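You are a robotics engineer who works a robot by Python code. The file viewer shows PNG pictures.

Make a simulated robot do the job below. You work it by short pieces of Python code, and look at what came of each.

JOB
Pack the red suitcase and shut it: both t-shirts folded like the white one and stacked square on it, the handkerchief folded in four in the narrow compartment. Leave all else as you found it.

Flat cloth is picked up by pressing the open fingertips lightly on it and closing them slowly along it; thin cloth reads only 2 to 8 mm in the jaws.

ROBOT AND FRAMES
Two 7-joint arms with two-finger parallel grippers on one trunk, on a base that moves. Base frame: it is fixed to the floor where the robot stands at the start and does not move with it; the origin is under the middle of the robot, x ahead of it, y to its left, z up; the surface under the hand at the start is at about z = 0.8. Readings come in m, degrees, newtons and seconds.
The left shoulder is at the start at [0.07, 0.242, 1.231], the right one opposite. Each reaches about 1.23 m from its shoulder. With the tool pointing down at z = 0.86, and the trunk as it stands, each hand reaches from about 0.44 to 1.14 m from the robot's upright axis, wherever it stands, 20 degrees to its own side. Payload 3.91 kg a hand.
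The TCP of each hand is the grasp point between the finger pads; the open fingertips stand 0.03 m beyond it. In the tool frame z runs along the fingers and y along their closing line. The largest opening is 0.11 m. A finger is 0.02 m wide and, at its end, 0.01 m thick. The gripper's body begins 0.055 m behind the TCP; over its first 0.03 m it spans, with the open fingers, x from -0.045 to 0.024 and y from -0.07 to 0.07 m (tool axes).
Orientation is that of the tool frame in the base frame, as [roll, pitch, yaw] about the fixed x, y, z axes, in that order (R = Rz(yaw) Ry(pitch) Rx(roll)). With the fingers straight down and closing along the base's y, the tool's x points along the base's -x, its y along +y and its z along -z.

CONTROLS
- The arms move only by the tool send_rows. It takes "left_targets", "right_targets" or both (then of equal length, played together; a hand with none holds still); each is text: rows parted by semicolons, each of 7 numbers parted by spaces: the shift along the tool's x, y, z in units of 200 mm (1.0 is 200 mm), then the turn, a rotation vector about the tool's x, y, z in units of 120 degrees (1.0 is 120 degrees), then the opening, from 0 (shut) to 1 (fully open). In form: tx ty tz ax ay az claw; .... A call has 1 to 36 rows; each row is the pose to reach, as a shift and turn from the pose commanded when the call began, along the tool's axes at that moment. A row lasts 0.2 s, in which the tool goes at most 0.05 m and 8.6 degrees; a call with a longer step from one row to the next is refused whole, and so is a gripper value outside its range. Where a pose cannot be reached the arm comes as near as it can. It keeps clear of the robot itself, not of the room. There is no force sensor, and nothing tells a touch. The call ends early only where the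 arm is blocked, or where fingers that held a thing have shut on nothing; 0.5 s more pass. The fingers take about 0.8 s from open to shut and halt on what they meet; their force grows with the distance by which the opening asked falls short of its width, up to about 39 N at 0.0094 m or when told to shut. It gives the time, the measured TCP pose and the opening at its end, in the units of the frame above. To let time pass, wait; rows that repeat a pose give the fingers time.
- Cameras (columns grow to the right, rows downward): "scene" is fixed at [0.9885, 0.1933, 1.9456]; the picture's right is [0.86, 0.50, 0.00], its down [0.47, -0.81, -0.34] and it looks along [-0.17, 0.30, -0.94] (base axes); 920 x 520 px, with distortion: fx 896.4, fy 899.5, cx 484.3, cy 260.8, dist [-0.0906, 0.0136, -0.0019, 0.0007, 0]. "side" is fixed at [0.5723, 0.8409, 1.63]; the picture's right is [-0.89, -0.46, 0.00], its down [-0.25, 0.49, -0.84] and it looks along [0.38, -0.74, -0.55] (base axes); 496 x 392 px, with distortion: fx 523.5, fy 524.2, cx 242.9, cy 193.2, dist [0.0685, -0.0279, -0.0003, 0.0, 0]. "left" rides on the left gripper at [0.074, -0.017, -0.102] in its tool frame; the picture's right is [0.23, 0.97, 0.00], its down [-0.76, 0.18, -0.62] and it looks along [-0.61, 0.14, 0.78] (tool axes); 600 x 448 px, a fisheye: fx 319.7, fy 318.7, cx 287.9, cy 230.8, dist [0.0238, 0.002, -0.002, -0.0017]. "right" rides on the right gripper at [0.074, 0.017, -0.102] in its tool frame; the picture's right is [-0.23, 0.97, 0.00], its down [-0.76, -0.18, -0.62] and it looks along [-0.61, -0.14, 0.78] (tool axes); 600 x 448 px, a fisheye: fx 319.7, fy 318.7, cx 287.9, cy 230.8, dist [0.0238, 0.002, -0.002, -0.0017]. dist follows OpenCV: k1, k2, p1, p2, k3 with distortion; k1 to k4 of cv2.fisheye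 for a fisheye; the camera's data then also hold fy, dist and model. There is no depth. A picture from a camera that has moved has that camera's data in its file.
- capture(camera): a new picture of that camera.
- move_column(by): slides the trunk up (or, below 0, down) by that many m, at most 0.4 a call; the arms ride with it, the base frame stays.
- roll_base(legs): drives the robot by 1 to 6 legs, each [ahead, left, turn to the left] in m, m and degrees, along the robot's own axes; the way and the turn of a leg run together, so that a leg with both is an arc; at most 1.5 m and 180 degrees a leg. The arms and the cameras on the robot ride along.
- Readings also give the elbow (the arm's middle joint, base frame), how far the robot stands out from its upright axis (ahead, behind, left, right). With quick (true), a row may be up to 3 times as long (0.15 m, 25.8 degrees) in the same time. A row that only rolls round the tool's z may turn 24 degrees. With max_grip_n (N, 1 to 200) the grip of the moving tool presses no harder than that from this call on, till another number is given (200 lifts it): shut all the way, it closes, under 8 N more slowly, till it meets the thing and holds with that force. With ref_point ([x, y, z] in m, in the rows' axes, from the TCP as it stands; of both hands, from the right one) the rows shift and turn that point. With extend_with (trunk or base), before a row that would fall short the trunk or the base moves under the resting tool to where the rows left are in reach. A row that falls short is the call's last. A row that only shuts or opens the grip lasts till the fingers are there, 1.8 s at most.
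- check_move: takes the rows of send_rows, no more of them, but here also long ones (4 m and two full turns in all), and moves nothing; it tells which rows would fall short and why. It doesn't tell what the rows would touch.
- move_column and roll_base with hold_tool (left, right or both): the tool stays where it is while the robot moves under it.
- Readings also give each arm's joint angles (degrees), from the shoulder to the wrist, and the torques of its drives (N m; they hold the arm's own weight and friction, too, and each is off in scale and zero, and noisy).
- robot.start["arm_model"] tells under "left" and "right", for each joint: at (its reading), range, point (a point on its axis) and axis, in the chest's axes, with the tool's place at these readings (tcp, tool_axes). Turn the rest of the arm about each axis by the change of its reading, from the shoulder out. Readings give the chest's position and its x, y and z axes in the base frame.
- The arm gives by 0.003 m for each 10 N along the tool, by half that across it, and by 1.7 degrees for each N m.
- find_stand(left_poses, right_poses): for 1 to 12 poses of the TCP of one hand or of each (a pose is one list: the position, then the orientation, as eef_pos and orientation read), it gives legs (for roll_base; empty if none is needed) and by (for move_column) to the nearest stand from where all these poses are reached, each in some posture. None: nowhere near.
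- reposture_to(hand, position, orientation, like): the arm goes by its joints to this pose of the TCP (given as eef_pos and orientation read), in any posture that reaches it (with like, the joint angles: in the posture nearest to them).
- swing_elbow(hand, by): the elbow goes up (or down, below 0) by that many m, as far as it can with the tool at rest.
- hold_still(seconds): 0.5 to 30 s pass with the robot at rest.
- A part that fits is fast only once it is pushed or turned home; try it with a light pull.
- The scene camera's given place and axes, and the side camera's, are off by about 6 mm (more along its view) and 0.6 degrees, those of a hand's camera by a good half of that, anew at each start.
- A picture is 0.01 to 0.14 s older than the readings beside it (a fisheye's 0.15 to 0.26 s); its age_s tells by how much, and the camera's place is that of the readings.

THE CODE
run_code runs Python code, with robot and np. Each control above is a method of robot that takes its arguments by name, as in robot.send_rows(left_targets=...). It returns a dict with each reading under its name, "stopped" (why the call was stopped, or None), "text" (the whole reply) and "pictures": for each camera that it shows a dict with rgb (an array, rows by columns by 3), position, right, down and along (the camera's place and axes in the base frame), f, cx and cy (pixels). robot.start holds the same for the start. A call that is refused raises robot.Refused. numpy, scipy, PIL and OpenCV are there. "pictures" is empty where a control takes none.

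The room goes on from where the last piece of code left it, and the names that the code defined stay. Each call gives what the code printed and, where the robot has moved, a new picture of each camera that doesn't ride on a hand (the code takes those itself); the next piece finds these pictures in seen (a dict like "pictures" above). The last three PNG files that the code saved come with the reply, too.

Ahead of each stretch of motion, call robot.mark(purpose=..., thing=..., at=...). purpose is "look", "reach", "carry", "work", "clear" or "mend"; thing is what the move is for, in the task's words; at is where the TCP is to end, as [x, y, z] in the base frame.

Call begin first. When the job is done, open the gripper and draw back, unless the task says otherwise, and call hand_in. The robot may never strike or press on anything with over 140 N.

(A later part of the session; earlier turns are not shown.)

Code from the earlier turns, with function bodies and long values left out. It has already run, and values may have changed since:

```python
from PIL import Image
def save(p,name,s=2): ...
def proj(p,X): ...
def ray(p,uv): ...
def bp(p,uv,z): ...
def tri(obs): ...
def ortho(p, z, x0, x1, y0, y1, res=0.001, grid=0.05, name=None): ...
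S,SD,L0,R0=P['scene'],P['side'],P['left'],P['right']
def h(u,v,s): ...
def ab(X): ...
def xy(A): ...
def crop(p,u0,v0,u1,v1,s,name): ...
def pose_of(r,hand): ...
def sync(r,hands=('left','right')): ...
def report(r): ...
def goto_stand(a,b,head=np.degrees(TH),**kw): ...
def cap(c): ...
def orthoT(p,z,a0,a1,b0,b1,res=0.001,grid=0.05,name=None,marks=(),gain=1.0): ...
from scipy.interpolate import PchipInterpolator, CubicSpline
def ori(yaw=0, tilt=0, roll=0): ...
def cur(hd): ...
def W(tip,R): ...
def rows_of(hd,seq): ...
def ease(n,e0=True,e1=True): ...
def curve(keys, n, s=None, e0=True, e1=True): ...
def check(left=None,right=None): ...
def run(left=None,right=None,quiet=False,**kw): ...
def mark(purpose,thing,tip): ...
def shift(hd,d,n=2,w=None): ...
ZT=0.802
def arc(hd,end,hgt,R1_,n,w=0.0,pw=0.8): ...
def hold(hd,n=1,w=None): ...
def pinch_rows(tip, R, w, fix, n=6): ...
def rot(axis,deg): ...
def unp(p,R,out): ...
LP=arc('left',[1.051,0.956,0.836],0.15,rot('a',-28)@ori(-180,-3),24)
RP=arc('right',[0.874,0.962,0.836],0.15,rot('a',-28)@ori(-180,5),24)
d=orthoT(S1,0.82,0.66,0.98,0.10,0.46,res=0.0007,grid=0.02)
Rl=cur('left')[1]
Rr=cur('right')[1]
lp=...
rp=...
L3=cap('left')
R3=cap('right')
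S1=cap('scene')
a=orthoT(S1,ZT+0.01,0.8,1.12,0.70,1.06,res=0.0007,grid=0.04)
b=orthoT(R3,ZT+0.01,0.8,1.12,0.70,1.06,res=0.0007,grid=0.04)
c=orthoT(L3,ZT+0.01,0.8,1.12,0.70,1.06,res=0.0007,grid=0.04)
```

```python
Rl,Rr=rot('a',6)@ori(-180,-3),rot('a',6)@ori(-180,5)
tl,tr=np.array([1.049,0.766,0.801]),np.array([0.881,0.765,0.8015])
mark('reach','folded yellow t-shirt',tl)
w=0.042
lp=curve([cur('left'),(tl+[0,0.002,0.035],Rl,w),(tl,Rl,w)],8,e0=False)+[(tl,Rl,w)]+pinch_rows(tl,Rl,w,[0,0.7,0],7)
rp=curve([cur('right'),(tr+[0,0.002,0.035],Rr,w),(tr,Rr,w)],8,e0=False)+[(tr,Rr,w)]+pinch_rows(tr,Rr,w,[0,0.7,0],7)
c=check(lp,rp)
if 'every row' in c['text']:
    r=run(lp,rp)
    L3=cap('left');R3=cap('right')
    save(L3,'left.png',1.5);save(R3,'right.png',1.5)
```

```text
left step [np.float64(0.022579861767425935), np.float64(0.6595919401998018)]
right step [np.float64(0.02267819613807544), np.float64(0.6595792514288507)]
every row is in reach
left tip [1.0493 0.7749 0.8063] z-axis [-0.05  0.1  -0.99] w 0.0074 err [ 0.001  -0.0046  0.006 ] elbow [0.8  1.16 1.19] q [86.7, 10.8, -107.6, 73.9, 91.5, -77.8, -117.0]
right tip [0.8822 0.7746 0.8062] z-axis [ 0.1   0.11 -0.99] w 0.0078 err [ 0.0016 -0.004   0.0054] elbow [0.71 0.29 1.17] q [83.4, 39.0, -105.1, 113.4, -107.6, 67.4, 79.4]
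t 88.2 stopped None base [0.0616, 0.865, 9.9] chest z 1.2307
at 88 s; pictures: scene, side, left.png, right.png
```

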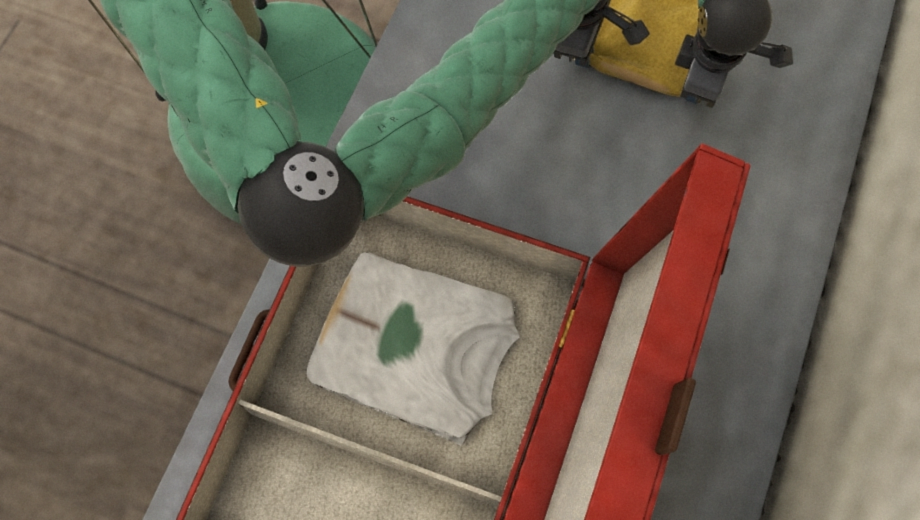

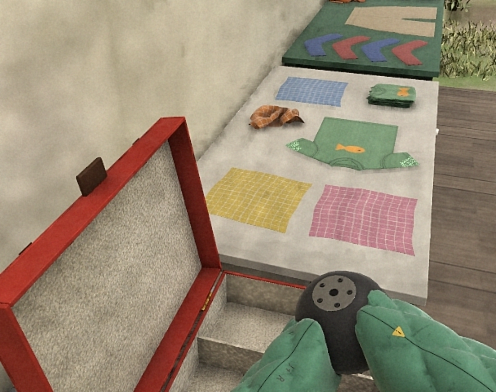

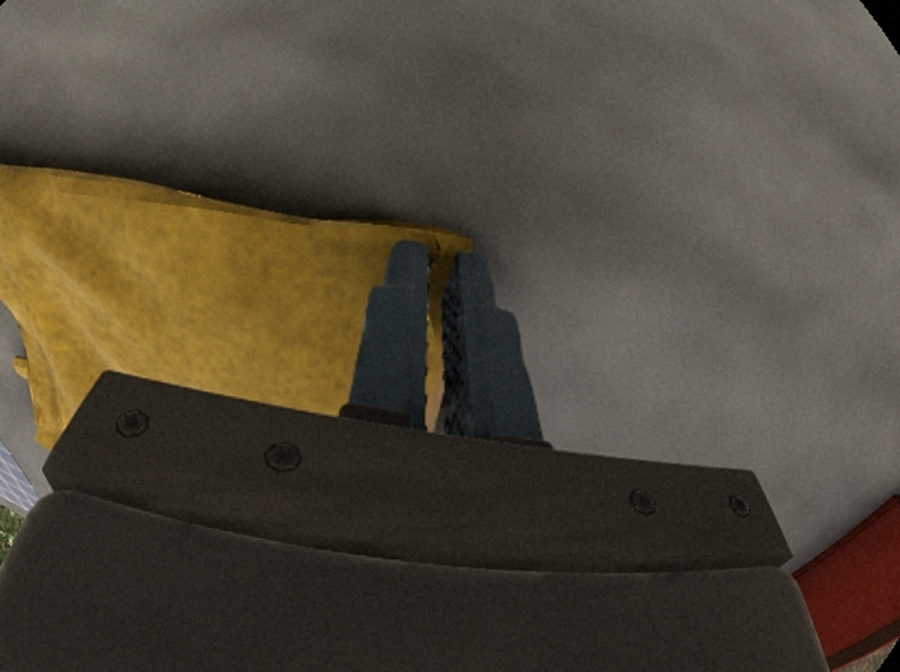

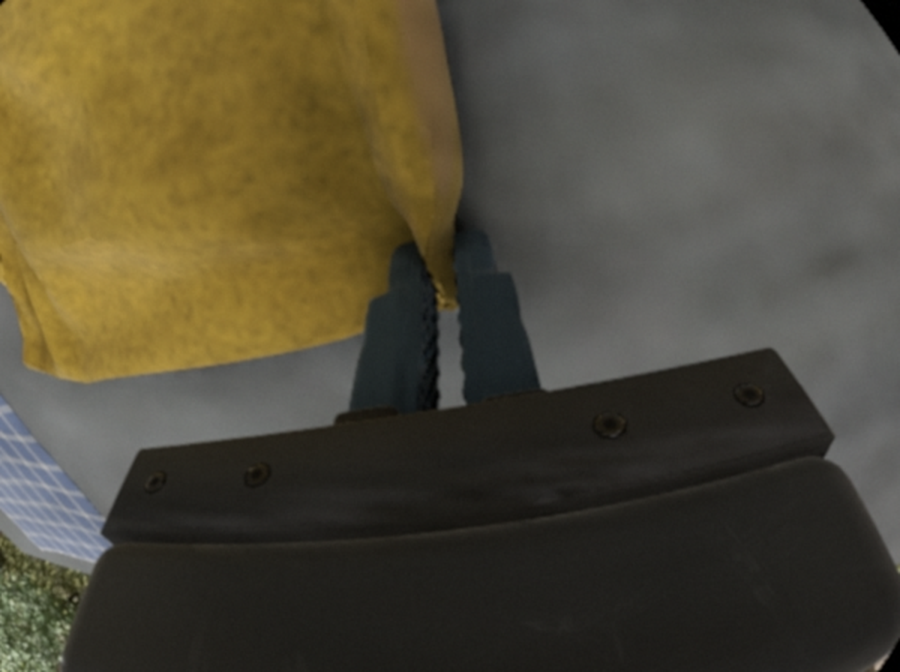

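```python
def bim(keys,n,half,tl=-3,tr=5,w=0.0,s=None,e0=True,e1=True):
    # keys: (a,b,z,yaw,roll) of the middle between the hands
    K=np.array(keys,float)
    if s is None:
        d=np.linalg.norm(np.diff(K[:,:3],axis=0),axis=1); d=np.maximum(d,np.abs(np.diff(K[:,3]))*0.005)+1e-4
        s=np.r_[0,np.cumsum(d)]/d.sum()
    f=PchipInterpolator(s,K); lp=[];rp=[]
    for u in ease(n,e0,e1):
        k=f(u); Z=rot('z',k[3]); B=Z@rot('a',k[4])
        lp.append((k[:3]+Z@[half,0,0],B@ori(-180,tl),w)); rp.append((k[:3]-Z@[half,0,0],B@ori(-180,tr),w))
    return lp,rp
mark('carry','folded yellow t-shirt',[0.70,0.28,0.84])
lp,rp=bim([(0.965,0.779,0.801,0,6),(0.965,0.80,0.88,0,4),(0.96,0.86,1.0,2,0),(0.93,0.875,1.09,22,0),(0.85,0.845,1.17,90,0)],26,0.084)
c=check(lp,rp)
if 'every row' in c['text']:
    r=run(lp,rp)
    if r['left_gripper_width']>0.004 and r['right_gripper_width']>0.004:
        r=goto_stand(0.17,0.28)
    L3=cap('left');R3=cap('right');S1=cap('scene');SD1=cap('side')
    save(L3,'left.png',1.5);save(R3,'right.png',1.5);save(SD1,'side.png',2)
```

```text
left step [np.float64(0.03719048392654436), np.float64(7.899137158555004)]
right step [np.float64(0.03353668986122025), np.float64(7.899137158555007)]
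every row is in reach
left tip [0.8488 0.9287 1.1678] z-axis [ 0.   -0.05 -1.  ] w 0.002 err [-0.0012 -0.0005 -0.0022] elbow [0.66 1.41 1.41] q [115.6, 39.9, -101.3, 116.6, 110.0, -83.2, -16.5]
right tip [0.8489 0.7598 1.1684] z-axis [-0.    0.09 -1.  ] w 0.0059 err [-0.0008 -0.0014 -0.0016] elbow [0.69 0.27 1.32] q [100.9, 42.4, -83.9, 117.4, -75.7, 93.1, -12.7]
t 94.4 stopped None base [0.0616, 0.865, 9.9] chest z 1.2304
at 95 s; pictures: scene, side, left.png, right.png, side.png
```

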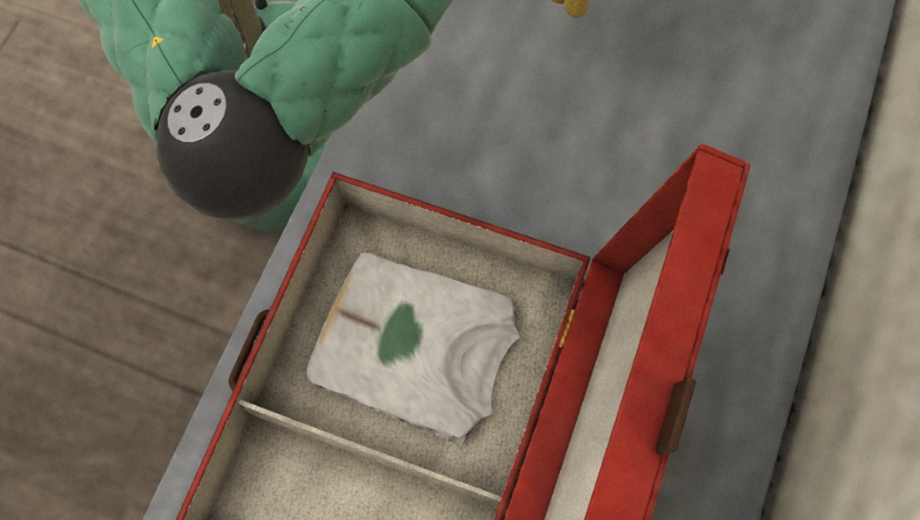

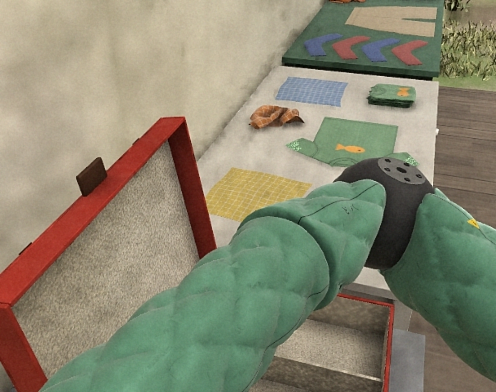

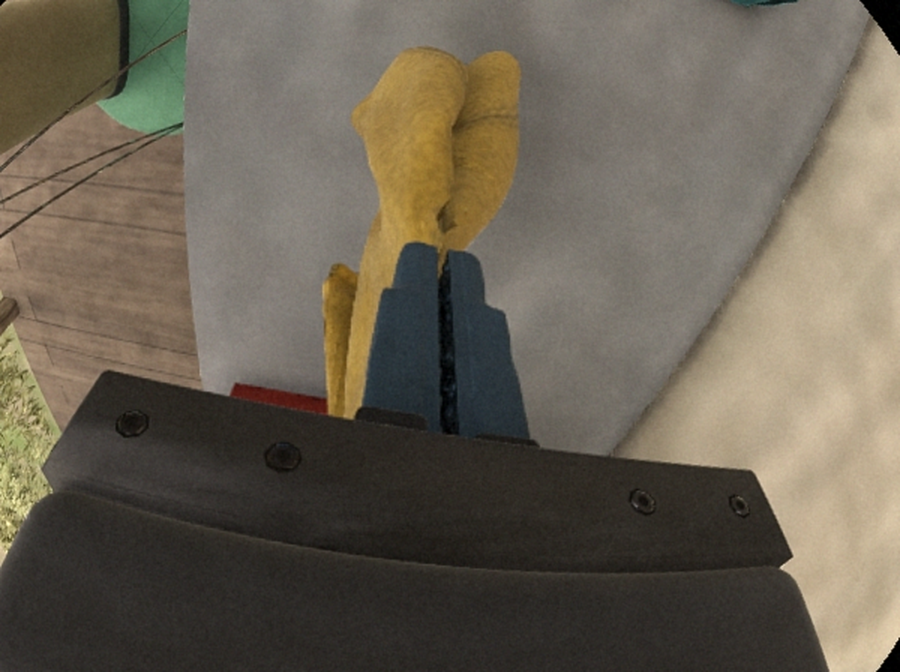

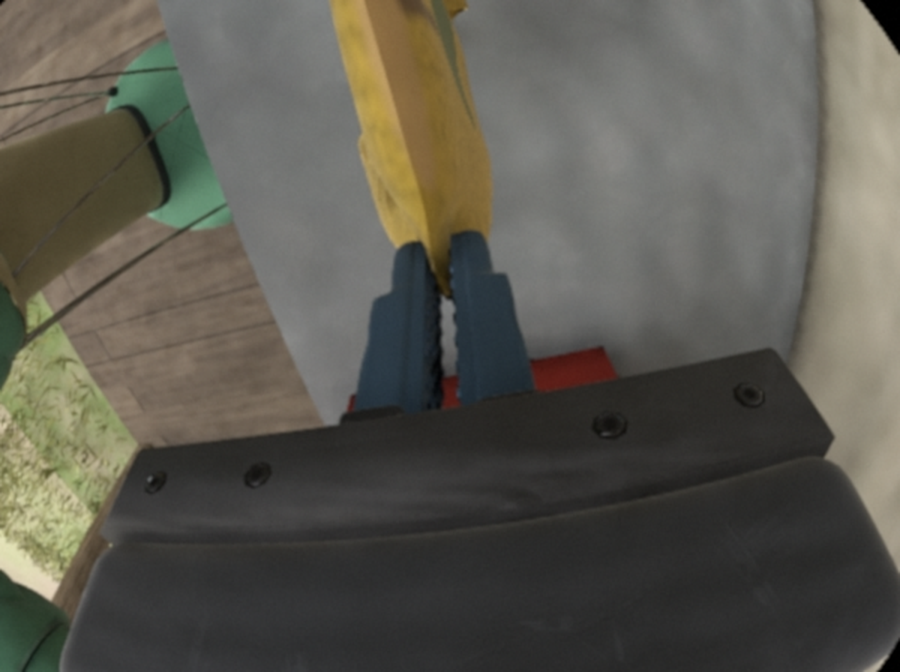

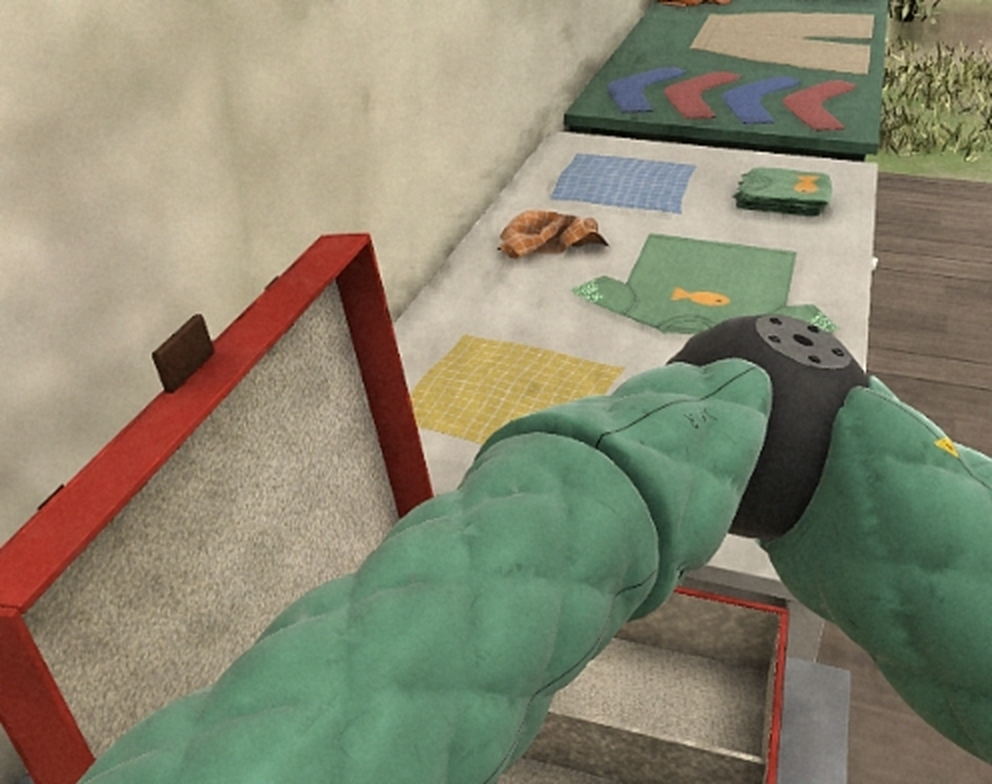

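```python
r=goto_stand(0.17,0.28)
L3=cap('left');R3=cap('right');S1=cap('scene');SD1=cap('side')
save(L3,'left.png',1.5);save(R3,'right.png',1.5);save(SD1,'side.png',2)
```

```text
left tip [0.8182 0.3502 1.1679] z-axis [ 0.   -0.05 -1.  ] w 0.002 err [0. 0. 0.] elbow [0.64 0.83 1.41] q [115.6, 39.8, -101.3, 116.6, 110.1, -83.2, -16.4]
right tip [0.8154 0.182  1.1685] z-axis [ 0.    0.09 -1.  ] w 0.0059 err [0. 0. 0.] elbow [ 0.65 -0.31  1.32] q [100.9, 42.4, -83.8, 117.5, -76.1, 93.0, -12.6]
t 98.8 stopped None base [0.1158, 0.2977, 8.8] chest z 1.2304
at 100 s; pictures: scene, side, left.png, right.png, side.png
```

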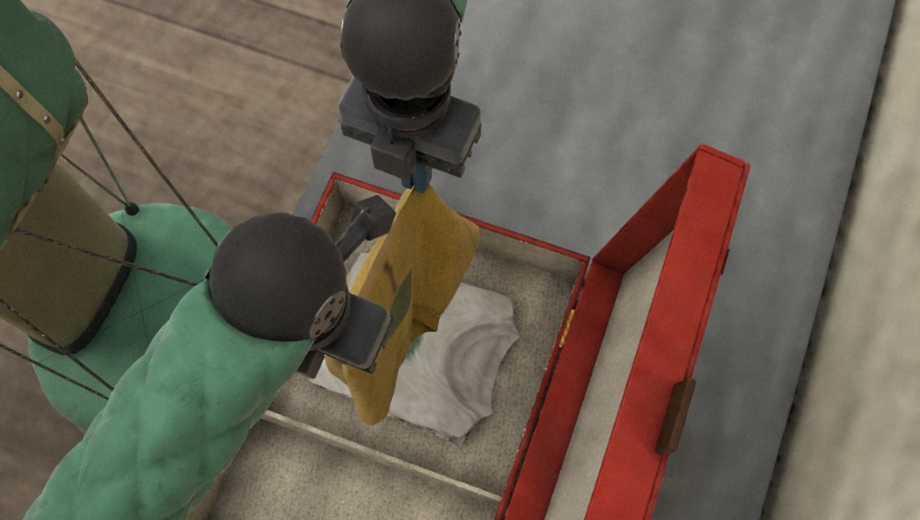

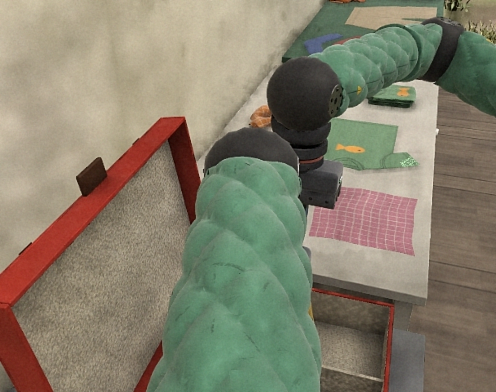

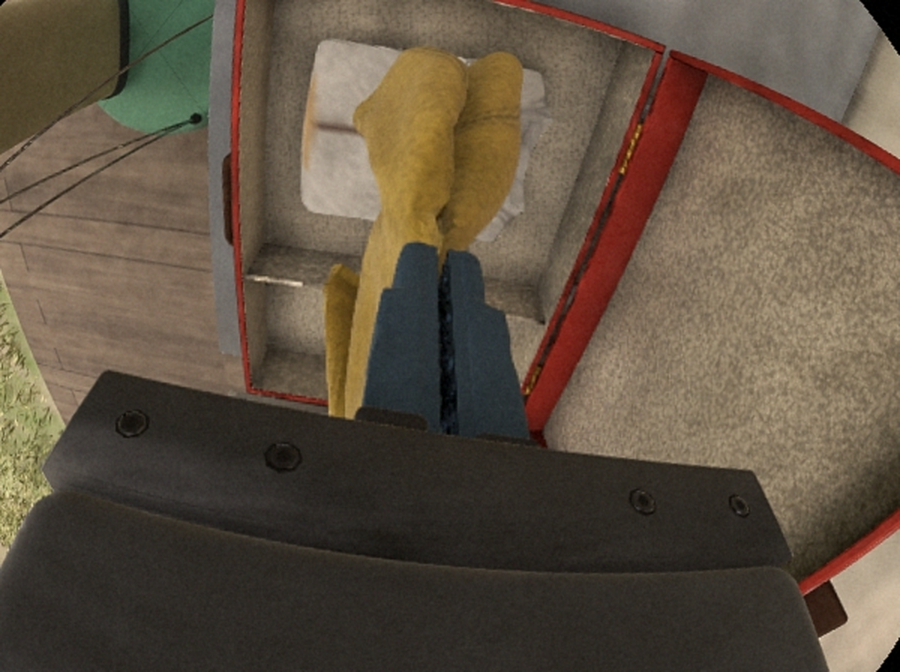

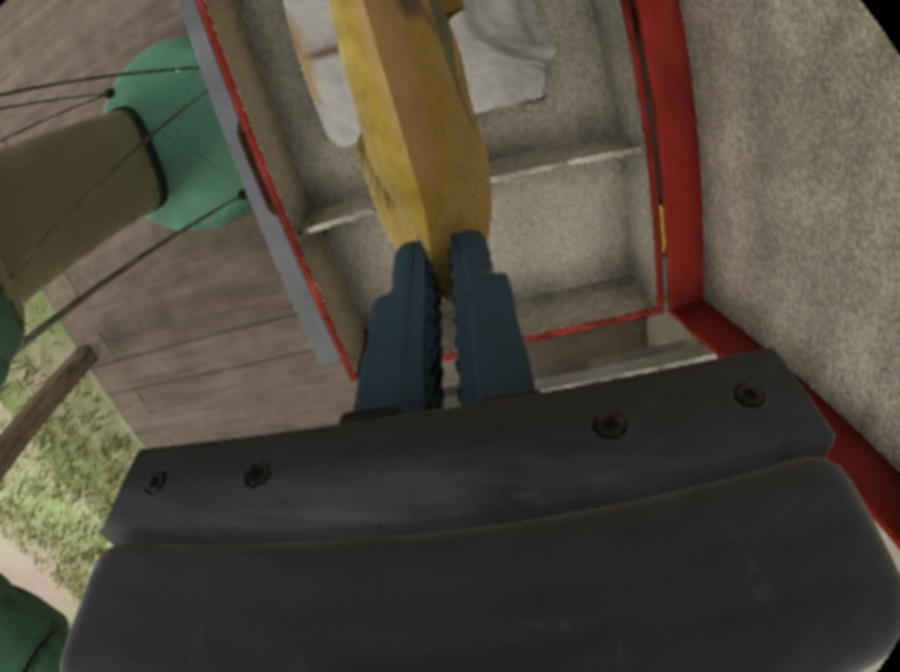

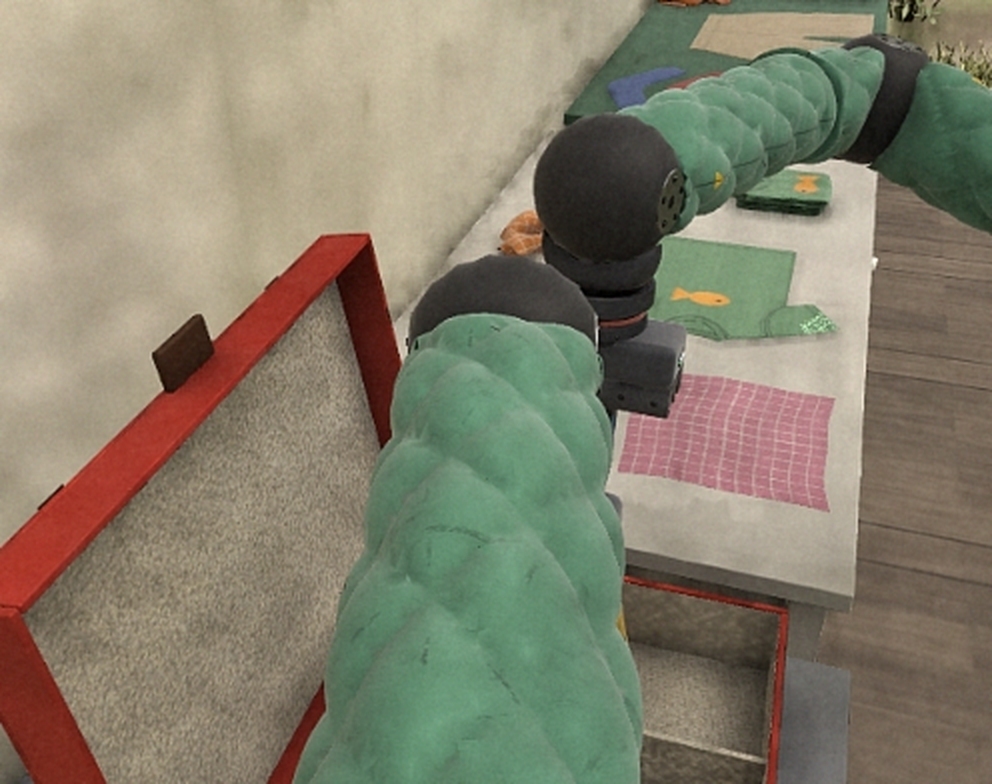

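```python
def inv_ortho(u,v,z,a1,b1,res): return np.array([a1-v*res,b1-u*res,z])
pts={
'wFL':[(L0,h(527,88,2)),(L3,h(319,41,1.5)),(S,h(655,455,1.8))],
'wFR':[(L0,h(282,103,2)),(L3,h(303,210,1.5)),(R3,h(338,146,1.5)),(S,h(553,680,1.8))],
'wcolR':[(L3,h(524,207,1.5)),(R3,h(556,52,1.5)),(S,h(885,747,1.8))],
'wshL':[(L3,h(542,73,1.5)),(L0,h(531,347,2)),(S,h(921,537,1.8))],
'rimBL':[(L3,h(664,46,1.5)),(L0,h(603,472,2))],
'rimFR':[(L3,h(245,394,1.5)),(R3,h(354,381,1.5))],
'rimBR':[(R3,h(663,312,1.5)),(L0,h(99,455,2)),(R0,h(798,386,2))],
'divF':[(R3,h(303,232,1.5)),(L3,h(247,277,1.5)),(L0,h(165,55,2))],
'botL':[(L3,h(508,54,1.5)),(S1,(479,230))],
}
for k,o in pts.items():
    X,e=tri(o); print(k,ab(X),e)
a=orthoT(L3,0.817,0.62,1.02,-0.06,0.46,res=0.0008,grid=0.04)
b=orthoT(R3,0.817,0.62,1.02,-0.06,0.46,res=0.0008,grid=0.04)
Image.fromarray(np.hstack([a,b])).save('o1.png')
crop(S1,290,160,540,450,3.5,'c1.png')
```

```text
wFL [0.7017 0.3693 0.8125] [array([-1.8, -0.1]), array([ 1.6, -1.5]), array([-1.2, -0.6])]
wFR [0.7076 0.1866 0.8209] [array([-0.7, -0.1]), array([ 2.1, -1.6]), array([-2.4,  3.7]), array([ 2.5, -1.3])]
wcolR [0.9445 0.2299 0.8046] [array([-0. ,  0.2]), array([-1.3,  2.1]), array([ 2.7, -1.6])]
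wshL [0.9143 0.3809 0.8168] [array([-0.2, -0.2]), array([-1.4, -0.8]), array([ 1.6, -1.3])]
rimBL [0.9908 0.4478 0.888 ] [array([ 0.2, -1.2]), array([-1. ,  0.1])]
rimFR [ 0.661  -0.0396  0.9028] [array([ 2.9, -0.6]), array([-3.1,  1.6])]
rimBR [ 1.0014 -0.0373  0.8908] [array([-2.3,  0.6]), array([ 1. , -0.4]), array([0.4, 2.3])]
divF [0.6596 0.1235 0.8744] [array([-3. ,  3.2]), array([ 1.8, -1.9]), array([0.4, 1.9])]
botL [0.8573 0.4018 0.9523] [array([ 1.5, -0.5]), array([-1.3,  0.4])]
at 100 s; pictures: o1.png, c1.png
```

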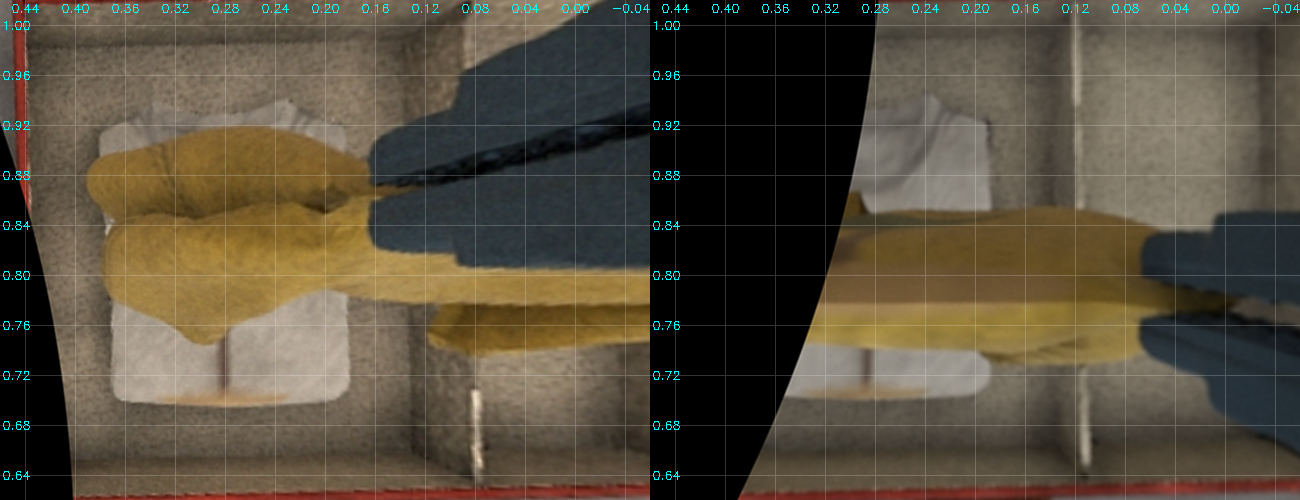

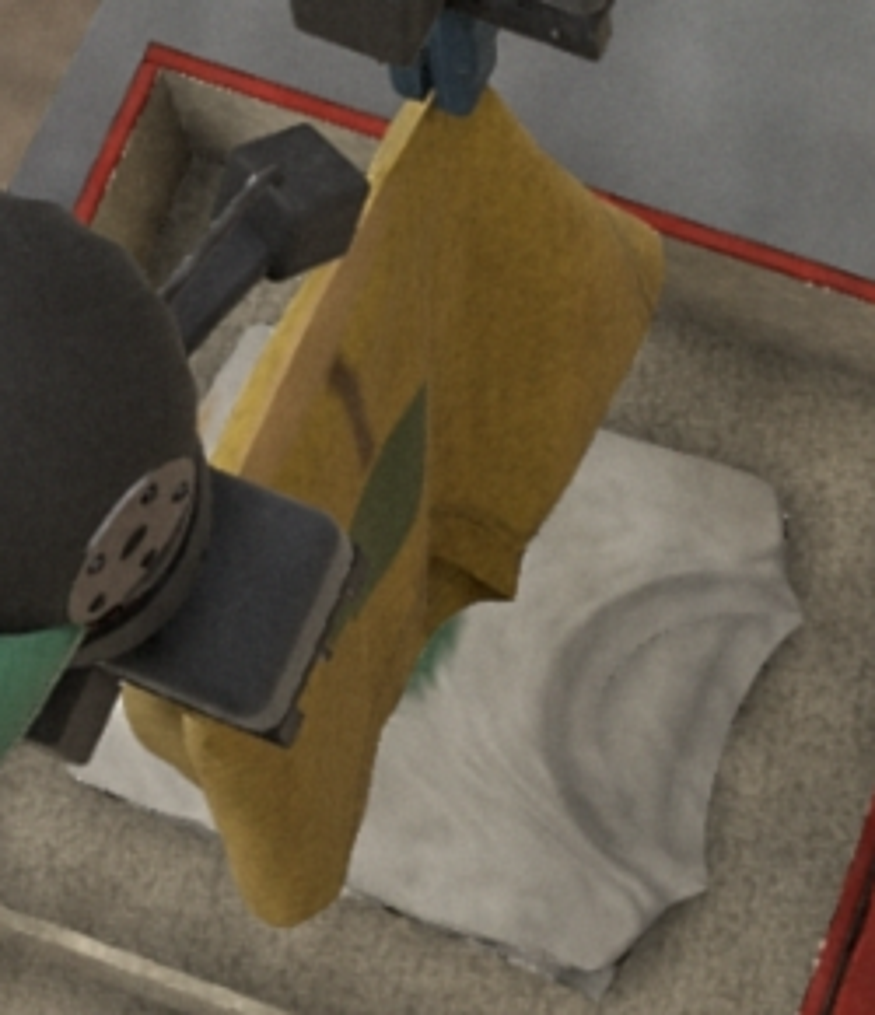

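```python
for z in (0.93,0.95,0.97):
    print(z,ab(bp(S1,[(370,424),(479,232),(436,331),(326,362)],z)))
a=orthoT(S1,0.95,0.72,0.96,0.08,0.46,res=0.0006,grid=0.02)
b=orthoT(L3,0.95,0.72,0.96,0.08,0.46,res=0.0006,grid=0.02)
c=orthoT(R3,0.95,0.72,0.96,0.08,0.46,res=0.0006,grid=0.02)
Image.fromarray(np.vstack([a,b,c])).save('o1.png')
```

```text
0.93 [[0.824  0.146  0.93  ]
 [0.8562 0.4086 0.93  ]
 [0.8535 0.2743 0.93  ]
 [0.7477 0.1938 0.93  ]]
0.95 [[0.8276 0.1437 0.95  ]
 [0.8591 0.4012 0.95  ]
 [0.8566 0.2695 0.95  ]
 [0.7528 0.1906 0.95  ]]
0.97 [[0.8312 0.1414 0.97  ]
 [0.8621 0.3937 0.97  ]
 [0.8596 0.2647 0.97  ]
 [0.7579 0.1874 0.97  ]]
at 100 s; pictures: o1.png
```

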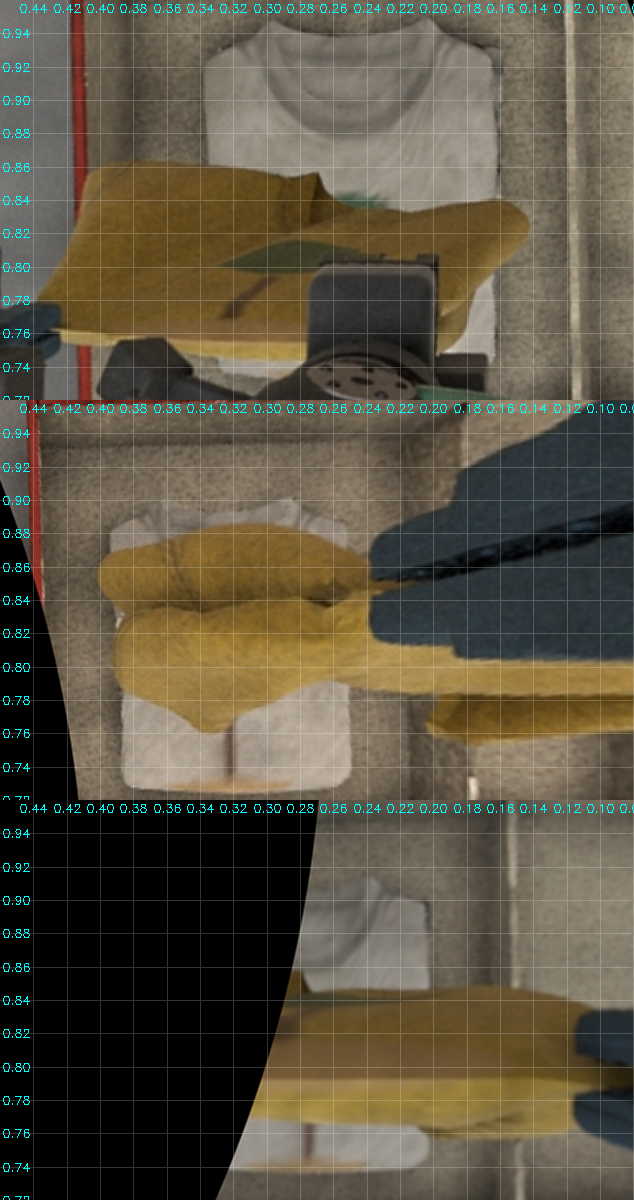

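```python
tL,tR=cur('left')[0],cur('right')[0]; M=(tL+tR)/2; d=tL-tR; yaw=np.degrees(np.arctan2(d[1],d[0])); print(M,yaw,np.linalg.norm(d))
mark('carry','folded yellow t-shirt',[0.715,0.277,0.84])
lp,rp=bim([(M[0],M[1],M[2],yaw,0),(0.905,0.275,1.125,90,-5),(0.935,0.277,1.07,90,-10),(0.885,0.277,1.025,90,-14),(0.80,0.277,0.945,90,-20),(0.745,0.277,0.88,90,-26),(0.716,0.277,0.842,90,-29)],28,0.084)
c=check(lp,rp)
if 'every row' in c['text']:
    r=run(lp,rp)
    L3=cap('left');R3=cap('right');S1=cap('scene');SD1=cap('side')
    save(L3,'left.png',1.5);save(R3,'right.png',1.5)
    orthoT(S1,0.83,0.62,1.02,0.08,0.48,res=0.0005,grid=0.02,name='o1.png')
```

```text
[0.8168 0.2661 1.1682] 89.04247017700344 0.16818629739540503
left step [np.float64(0.02525964723757816), np.float64(1.6520931823723333)]
right step [np.float64(0.025258213038420553), np.float64(1.6520931823723337)]
every row is in reach
left tip [0.7168 0.3607 0.8418] z-axis [ 0.49 -0.05 -0.87] w 0.002 err [ 0.0008 -0.0002 -0.0002] elbow [0.68 0.83 1.23] q [91.8, 39.0, -121.3, 138.8, 36.8, -76.1, 22.3]
right tip [0.7159 0.1926 0.8423] z-axis [ 0.48  0.09 -0.87] w 0.0062 err [-0.     -0.0004  0.0003] elbow [ 0.63 -0.32  1.12] q [76.5, 43.8, -105.1, 138.7, -145.2, 81.6, 11.1]
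t 106.6 stopped None base [0.1158, 0.2979, 8.9] chest z 1.2306
at 107 s; pictures: scene, side, left.png, right.png, o1.png
```

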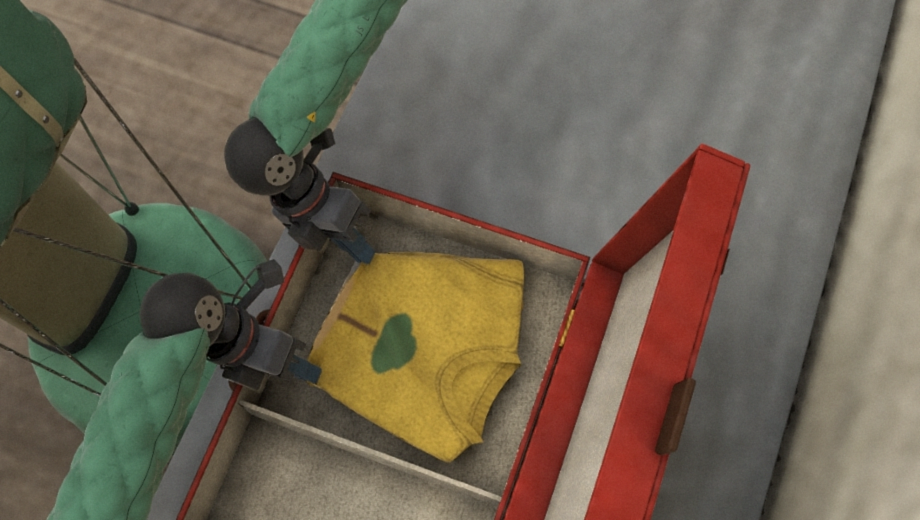

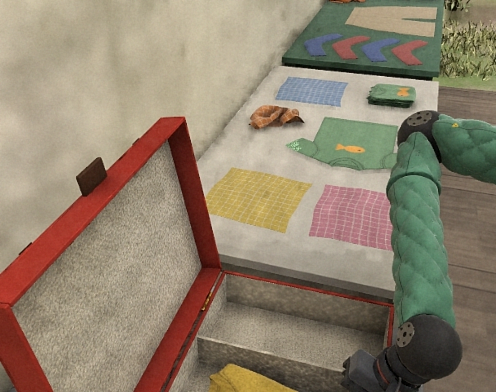

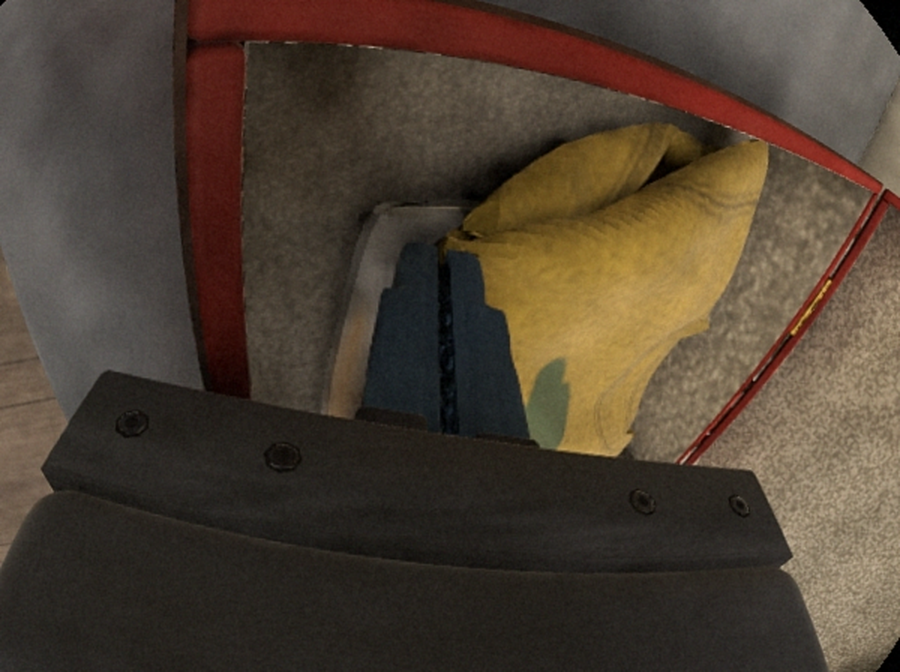

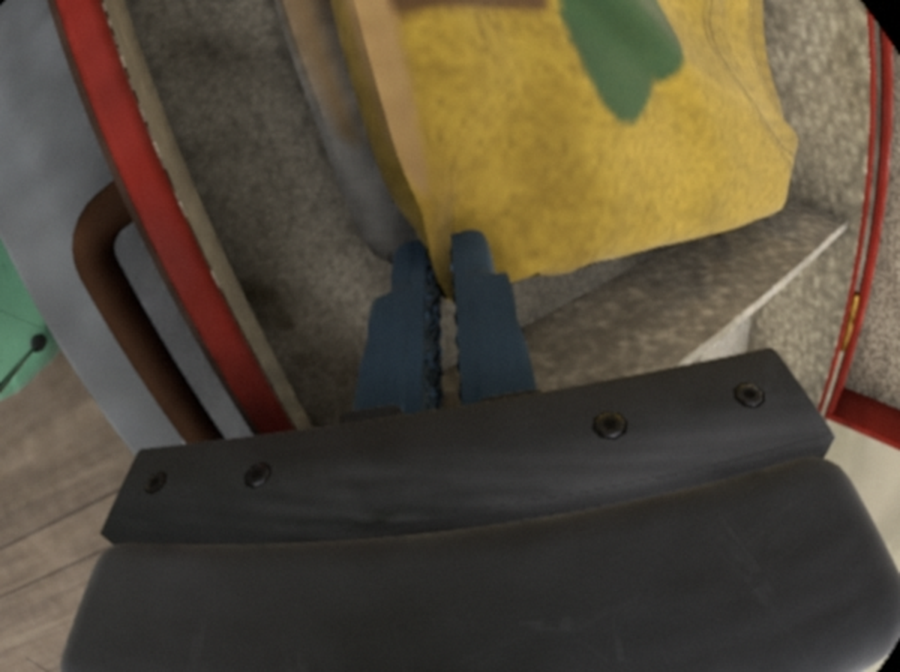

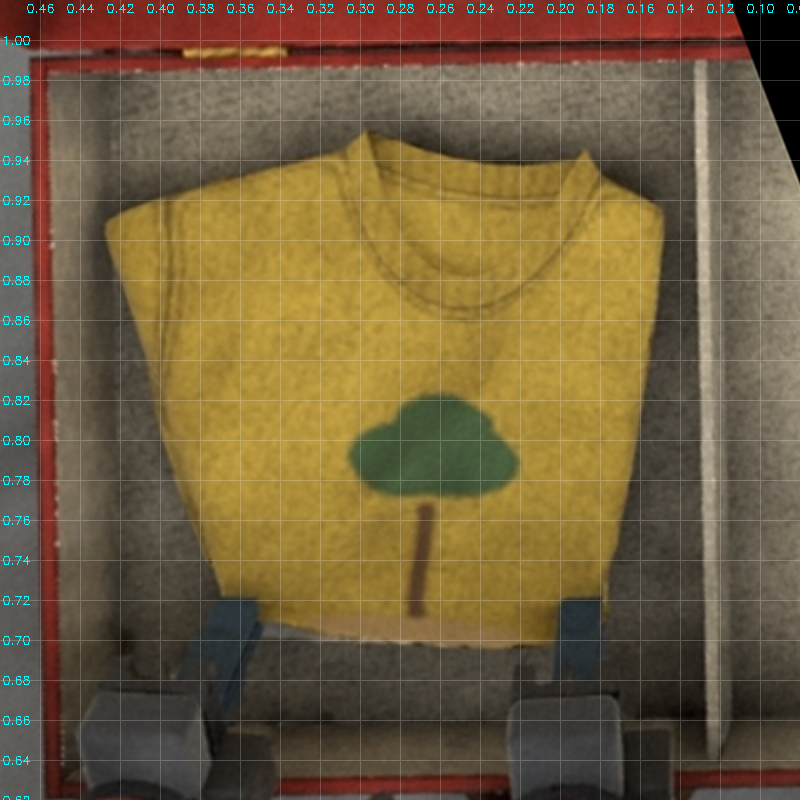

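```python
mark('mend','yellow t-shirt, back to the table to refold one side',[0.93,0.74,0.82])
lp,rp=bim([(0.716,0.277,0.842,90,-29),(0.745,0.277,0.90,90,-24),(0.80,0.277,0.99,90,-14),(0.82,0.277,1.09,90,-5),(0.76,0.277,1.17,90,0)],16,0.0825)
c=check(lp,rp)
if 'every row' in c['text']:
    r=run(lp,rp)
    L3=cap('left');S1=cap('scene')
    save(L3,'left.png',1.5)
    print(r['left_gripper_width'],r['right_gripper_width'])
```

```text
left step [np.float64(0.03080287070743146), np.float64(2.787376087267945)]
right step [np.float64(0.030801183612904102), np.float64(2.7873760872679463)]
every row is in reach
left tip [0.7589 0.3578 1.1704] z-axis [ 0.   -0.05 -1.  ] w 0.002 err [-0.001  -0.0018  0.0004] elbow [0.62 0.85 1.42] q [117.1, 42.5, -100.5, 124.1, 110.9, -82.7, -10.8]
right tip [0.7593 0.1928 1.1699] z-axis [ 0.    0.09 -1.  ] w 0.0055 err [-0.0005 -0.0018 -0.0001] elbow [ 0.65 -0.31  1.32] q [101.4, 42.8, -82.8, 123.9, -74.5, 92.6, -7.7]
t 110.9 stopped None base [0.1158, 0.2979, 8.9] chest z 1.2308
0.002 0.0055
at 112 s; pictures: scene, side, left.png
```

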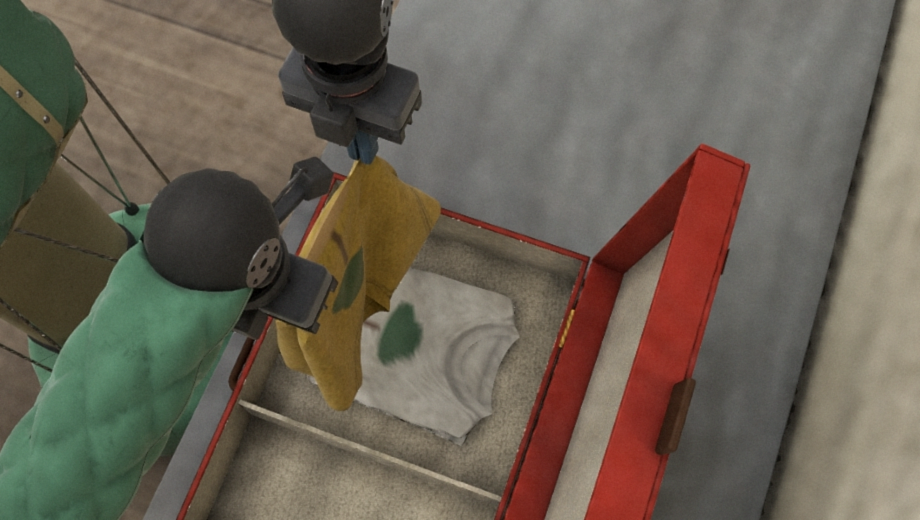

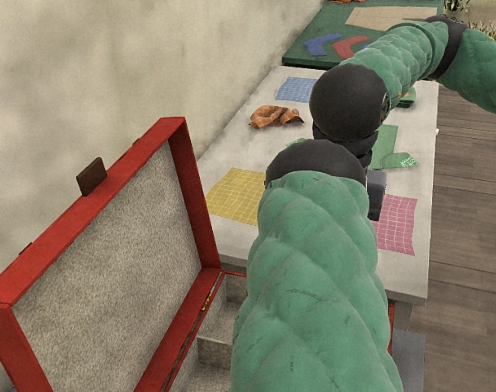

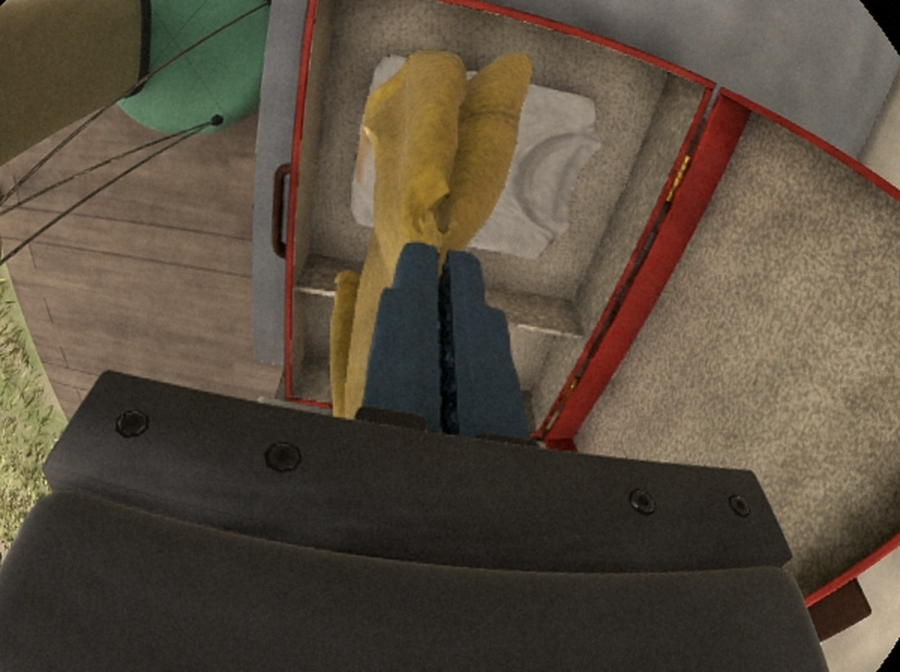

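```python
r=goto_stand(0.19,0.78)
tL,tR=cur('left')[0],cur('right')[0]; M=(tL+tR)/2; d=tL-tR; yaw=np.degrees(np.arctan2(d[1],d[0])); print(M,yaw,np.linalg.norm(d))
lp,rp=bim([(M[0],M[1],M[2],yaw,0),(0.69,0.765,1.11,90,0),(0.655,0.76,1.05,90,3),(0.705,0.76,1.015,90,8),(0.80,0.76,0.935,90,15),(0.87,0.76,0.865,90,22),(0.915,0.76,0.818,90,27)],26,0.082)
c=check(lp,rp)
if 'every row' in c['text']:
    r=run(lp,rp)
    L3=cap('left');R3=cap('right');S1=cap('scene')
    save(L3,'left.png',1.5);save(R3,'right.png',1.5)
    orthoT(S1,0.81,0.6,1.02,0.55,0.98,res=0.0006,grid=0.02,name='o1.png')
```

```text
left tip [0.7853 0.8711 1.1698] z-axis [ 0.   -0.05 -1.  ] w 0.002 err [0. 0. 0.] elbow [0.64 1.36 1.42] q [117.1, 42.6, -100.5, 124.1, 110.9, -82.7, -10.9]
right tip [0.7871 0.7057 1.1698] z-axis [ 0.    0.09 -1.  ] w 0.0055 err [0. 0. 0.] elbow [0.68 0.2  1.32] q [101.4, 42.7, -82.8, 123.8, -74.6, 92.6, -7.7]
t 115.7 stopped None base [0.0617, 0.8017, 9.2] chest z 1.2308
[0.7862 0.7884 1.1698] 90.61592168373392 0.16544716475584778
left step [np.float64(0.031184700641576447), np.float64(2.2179493088168862)]
right step [np.float64(0.031182047335075656), np.float64(2.217949308816887)]
every row is in reach
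left tip [0.9168 0.8416 0.8173] z-axis [-0.45 -0.05 -0.89] w 0.002 err [ 0.0017 -0.     -0.0007] elbow [0.75 1.25 1.2 ] q [88.3, 27.9, -110.4, 89.7, 113.5, -79.9, -34.3]
right tip [0.9158 0.6781 0.8167] z-axis [-0.45  0.09 -0.89] w 0.0055 err [ 0.0008  0.0002 -0.0013] elbow [0.72 0.26 1.13] q [77.7, 34.7, -95.0, 91.5, -75.7, 88.6, -33.3]
t 122.5 stopped None base [0.0618, 0.8016, 9.2] chest z 1.2309
at 123 s; pictures: scene, side, left.png, right.png, o1.png
```

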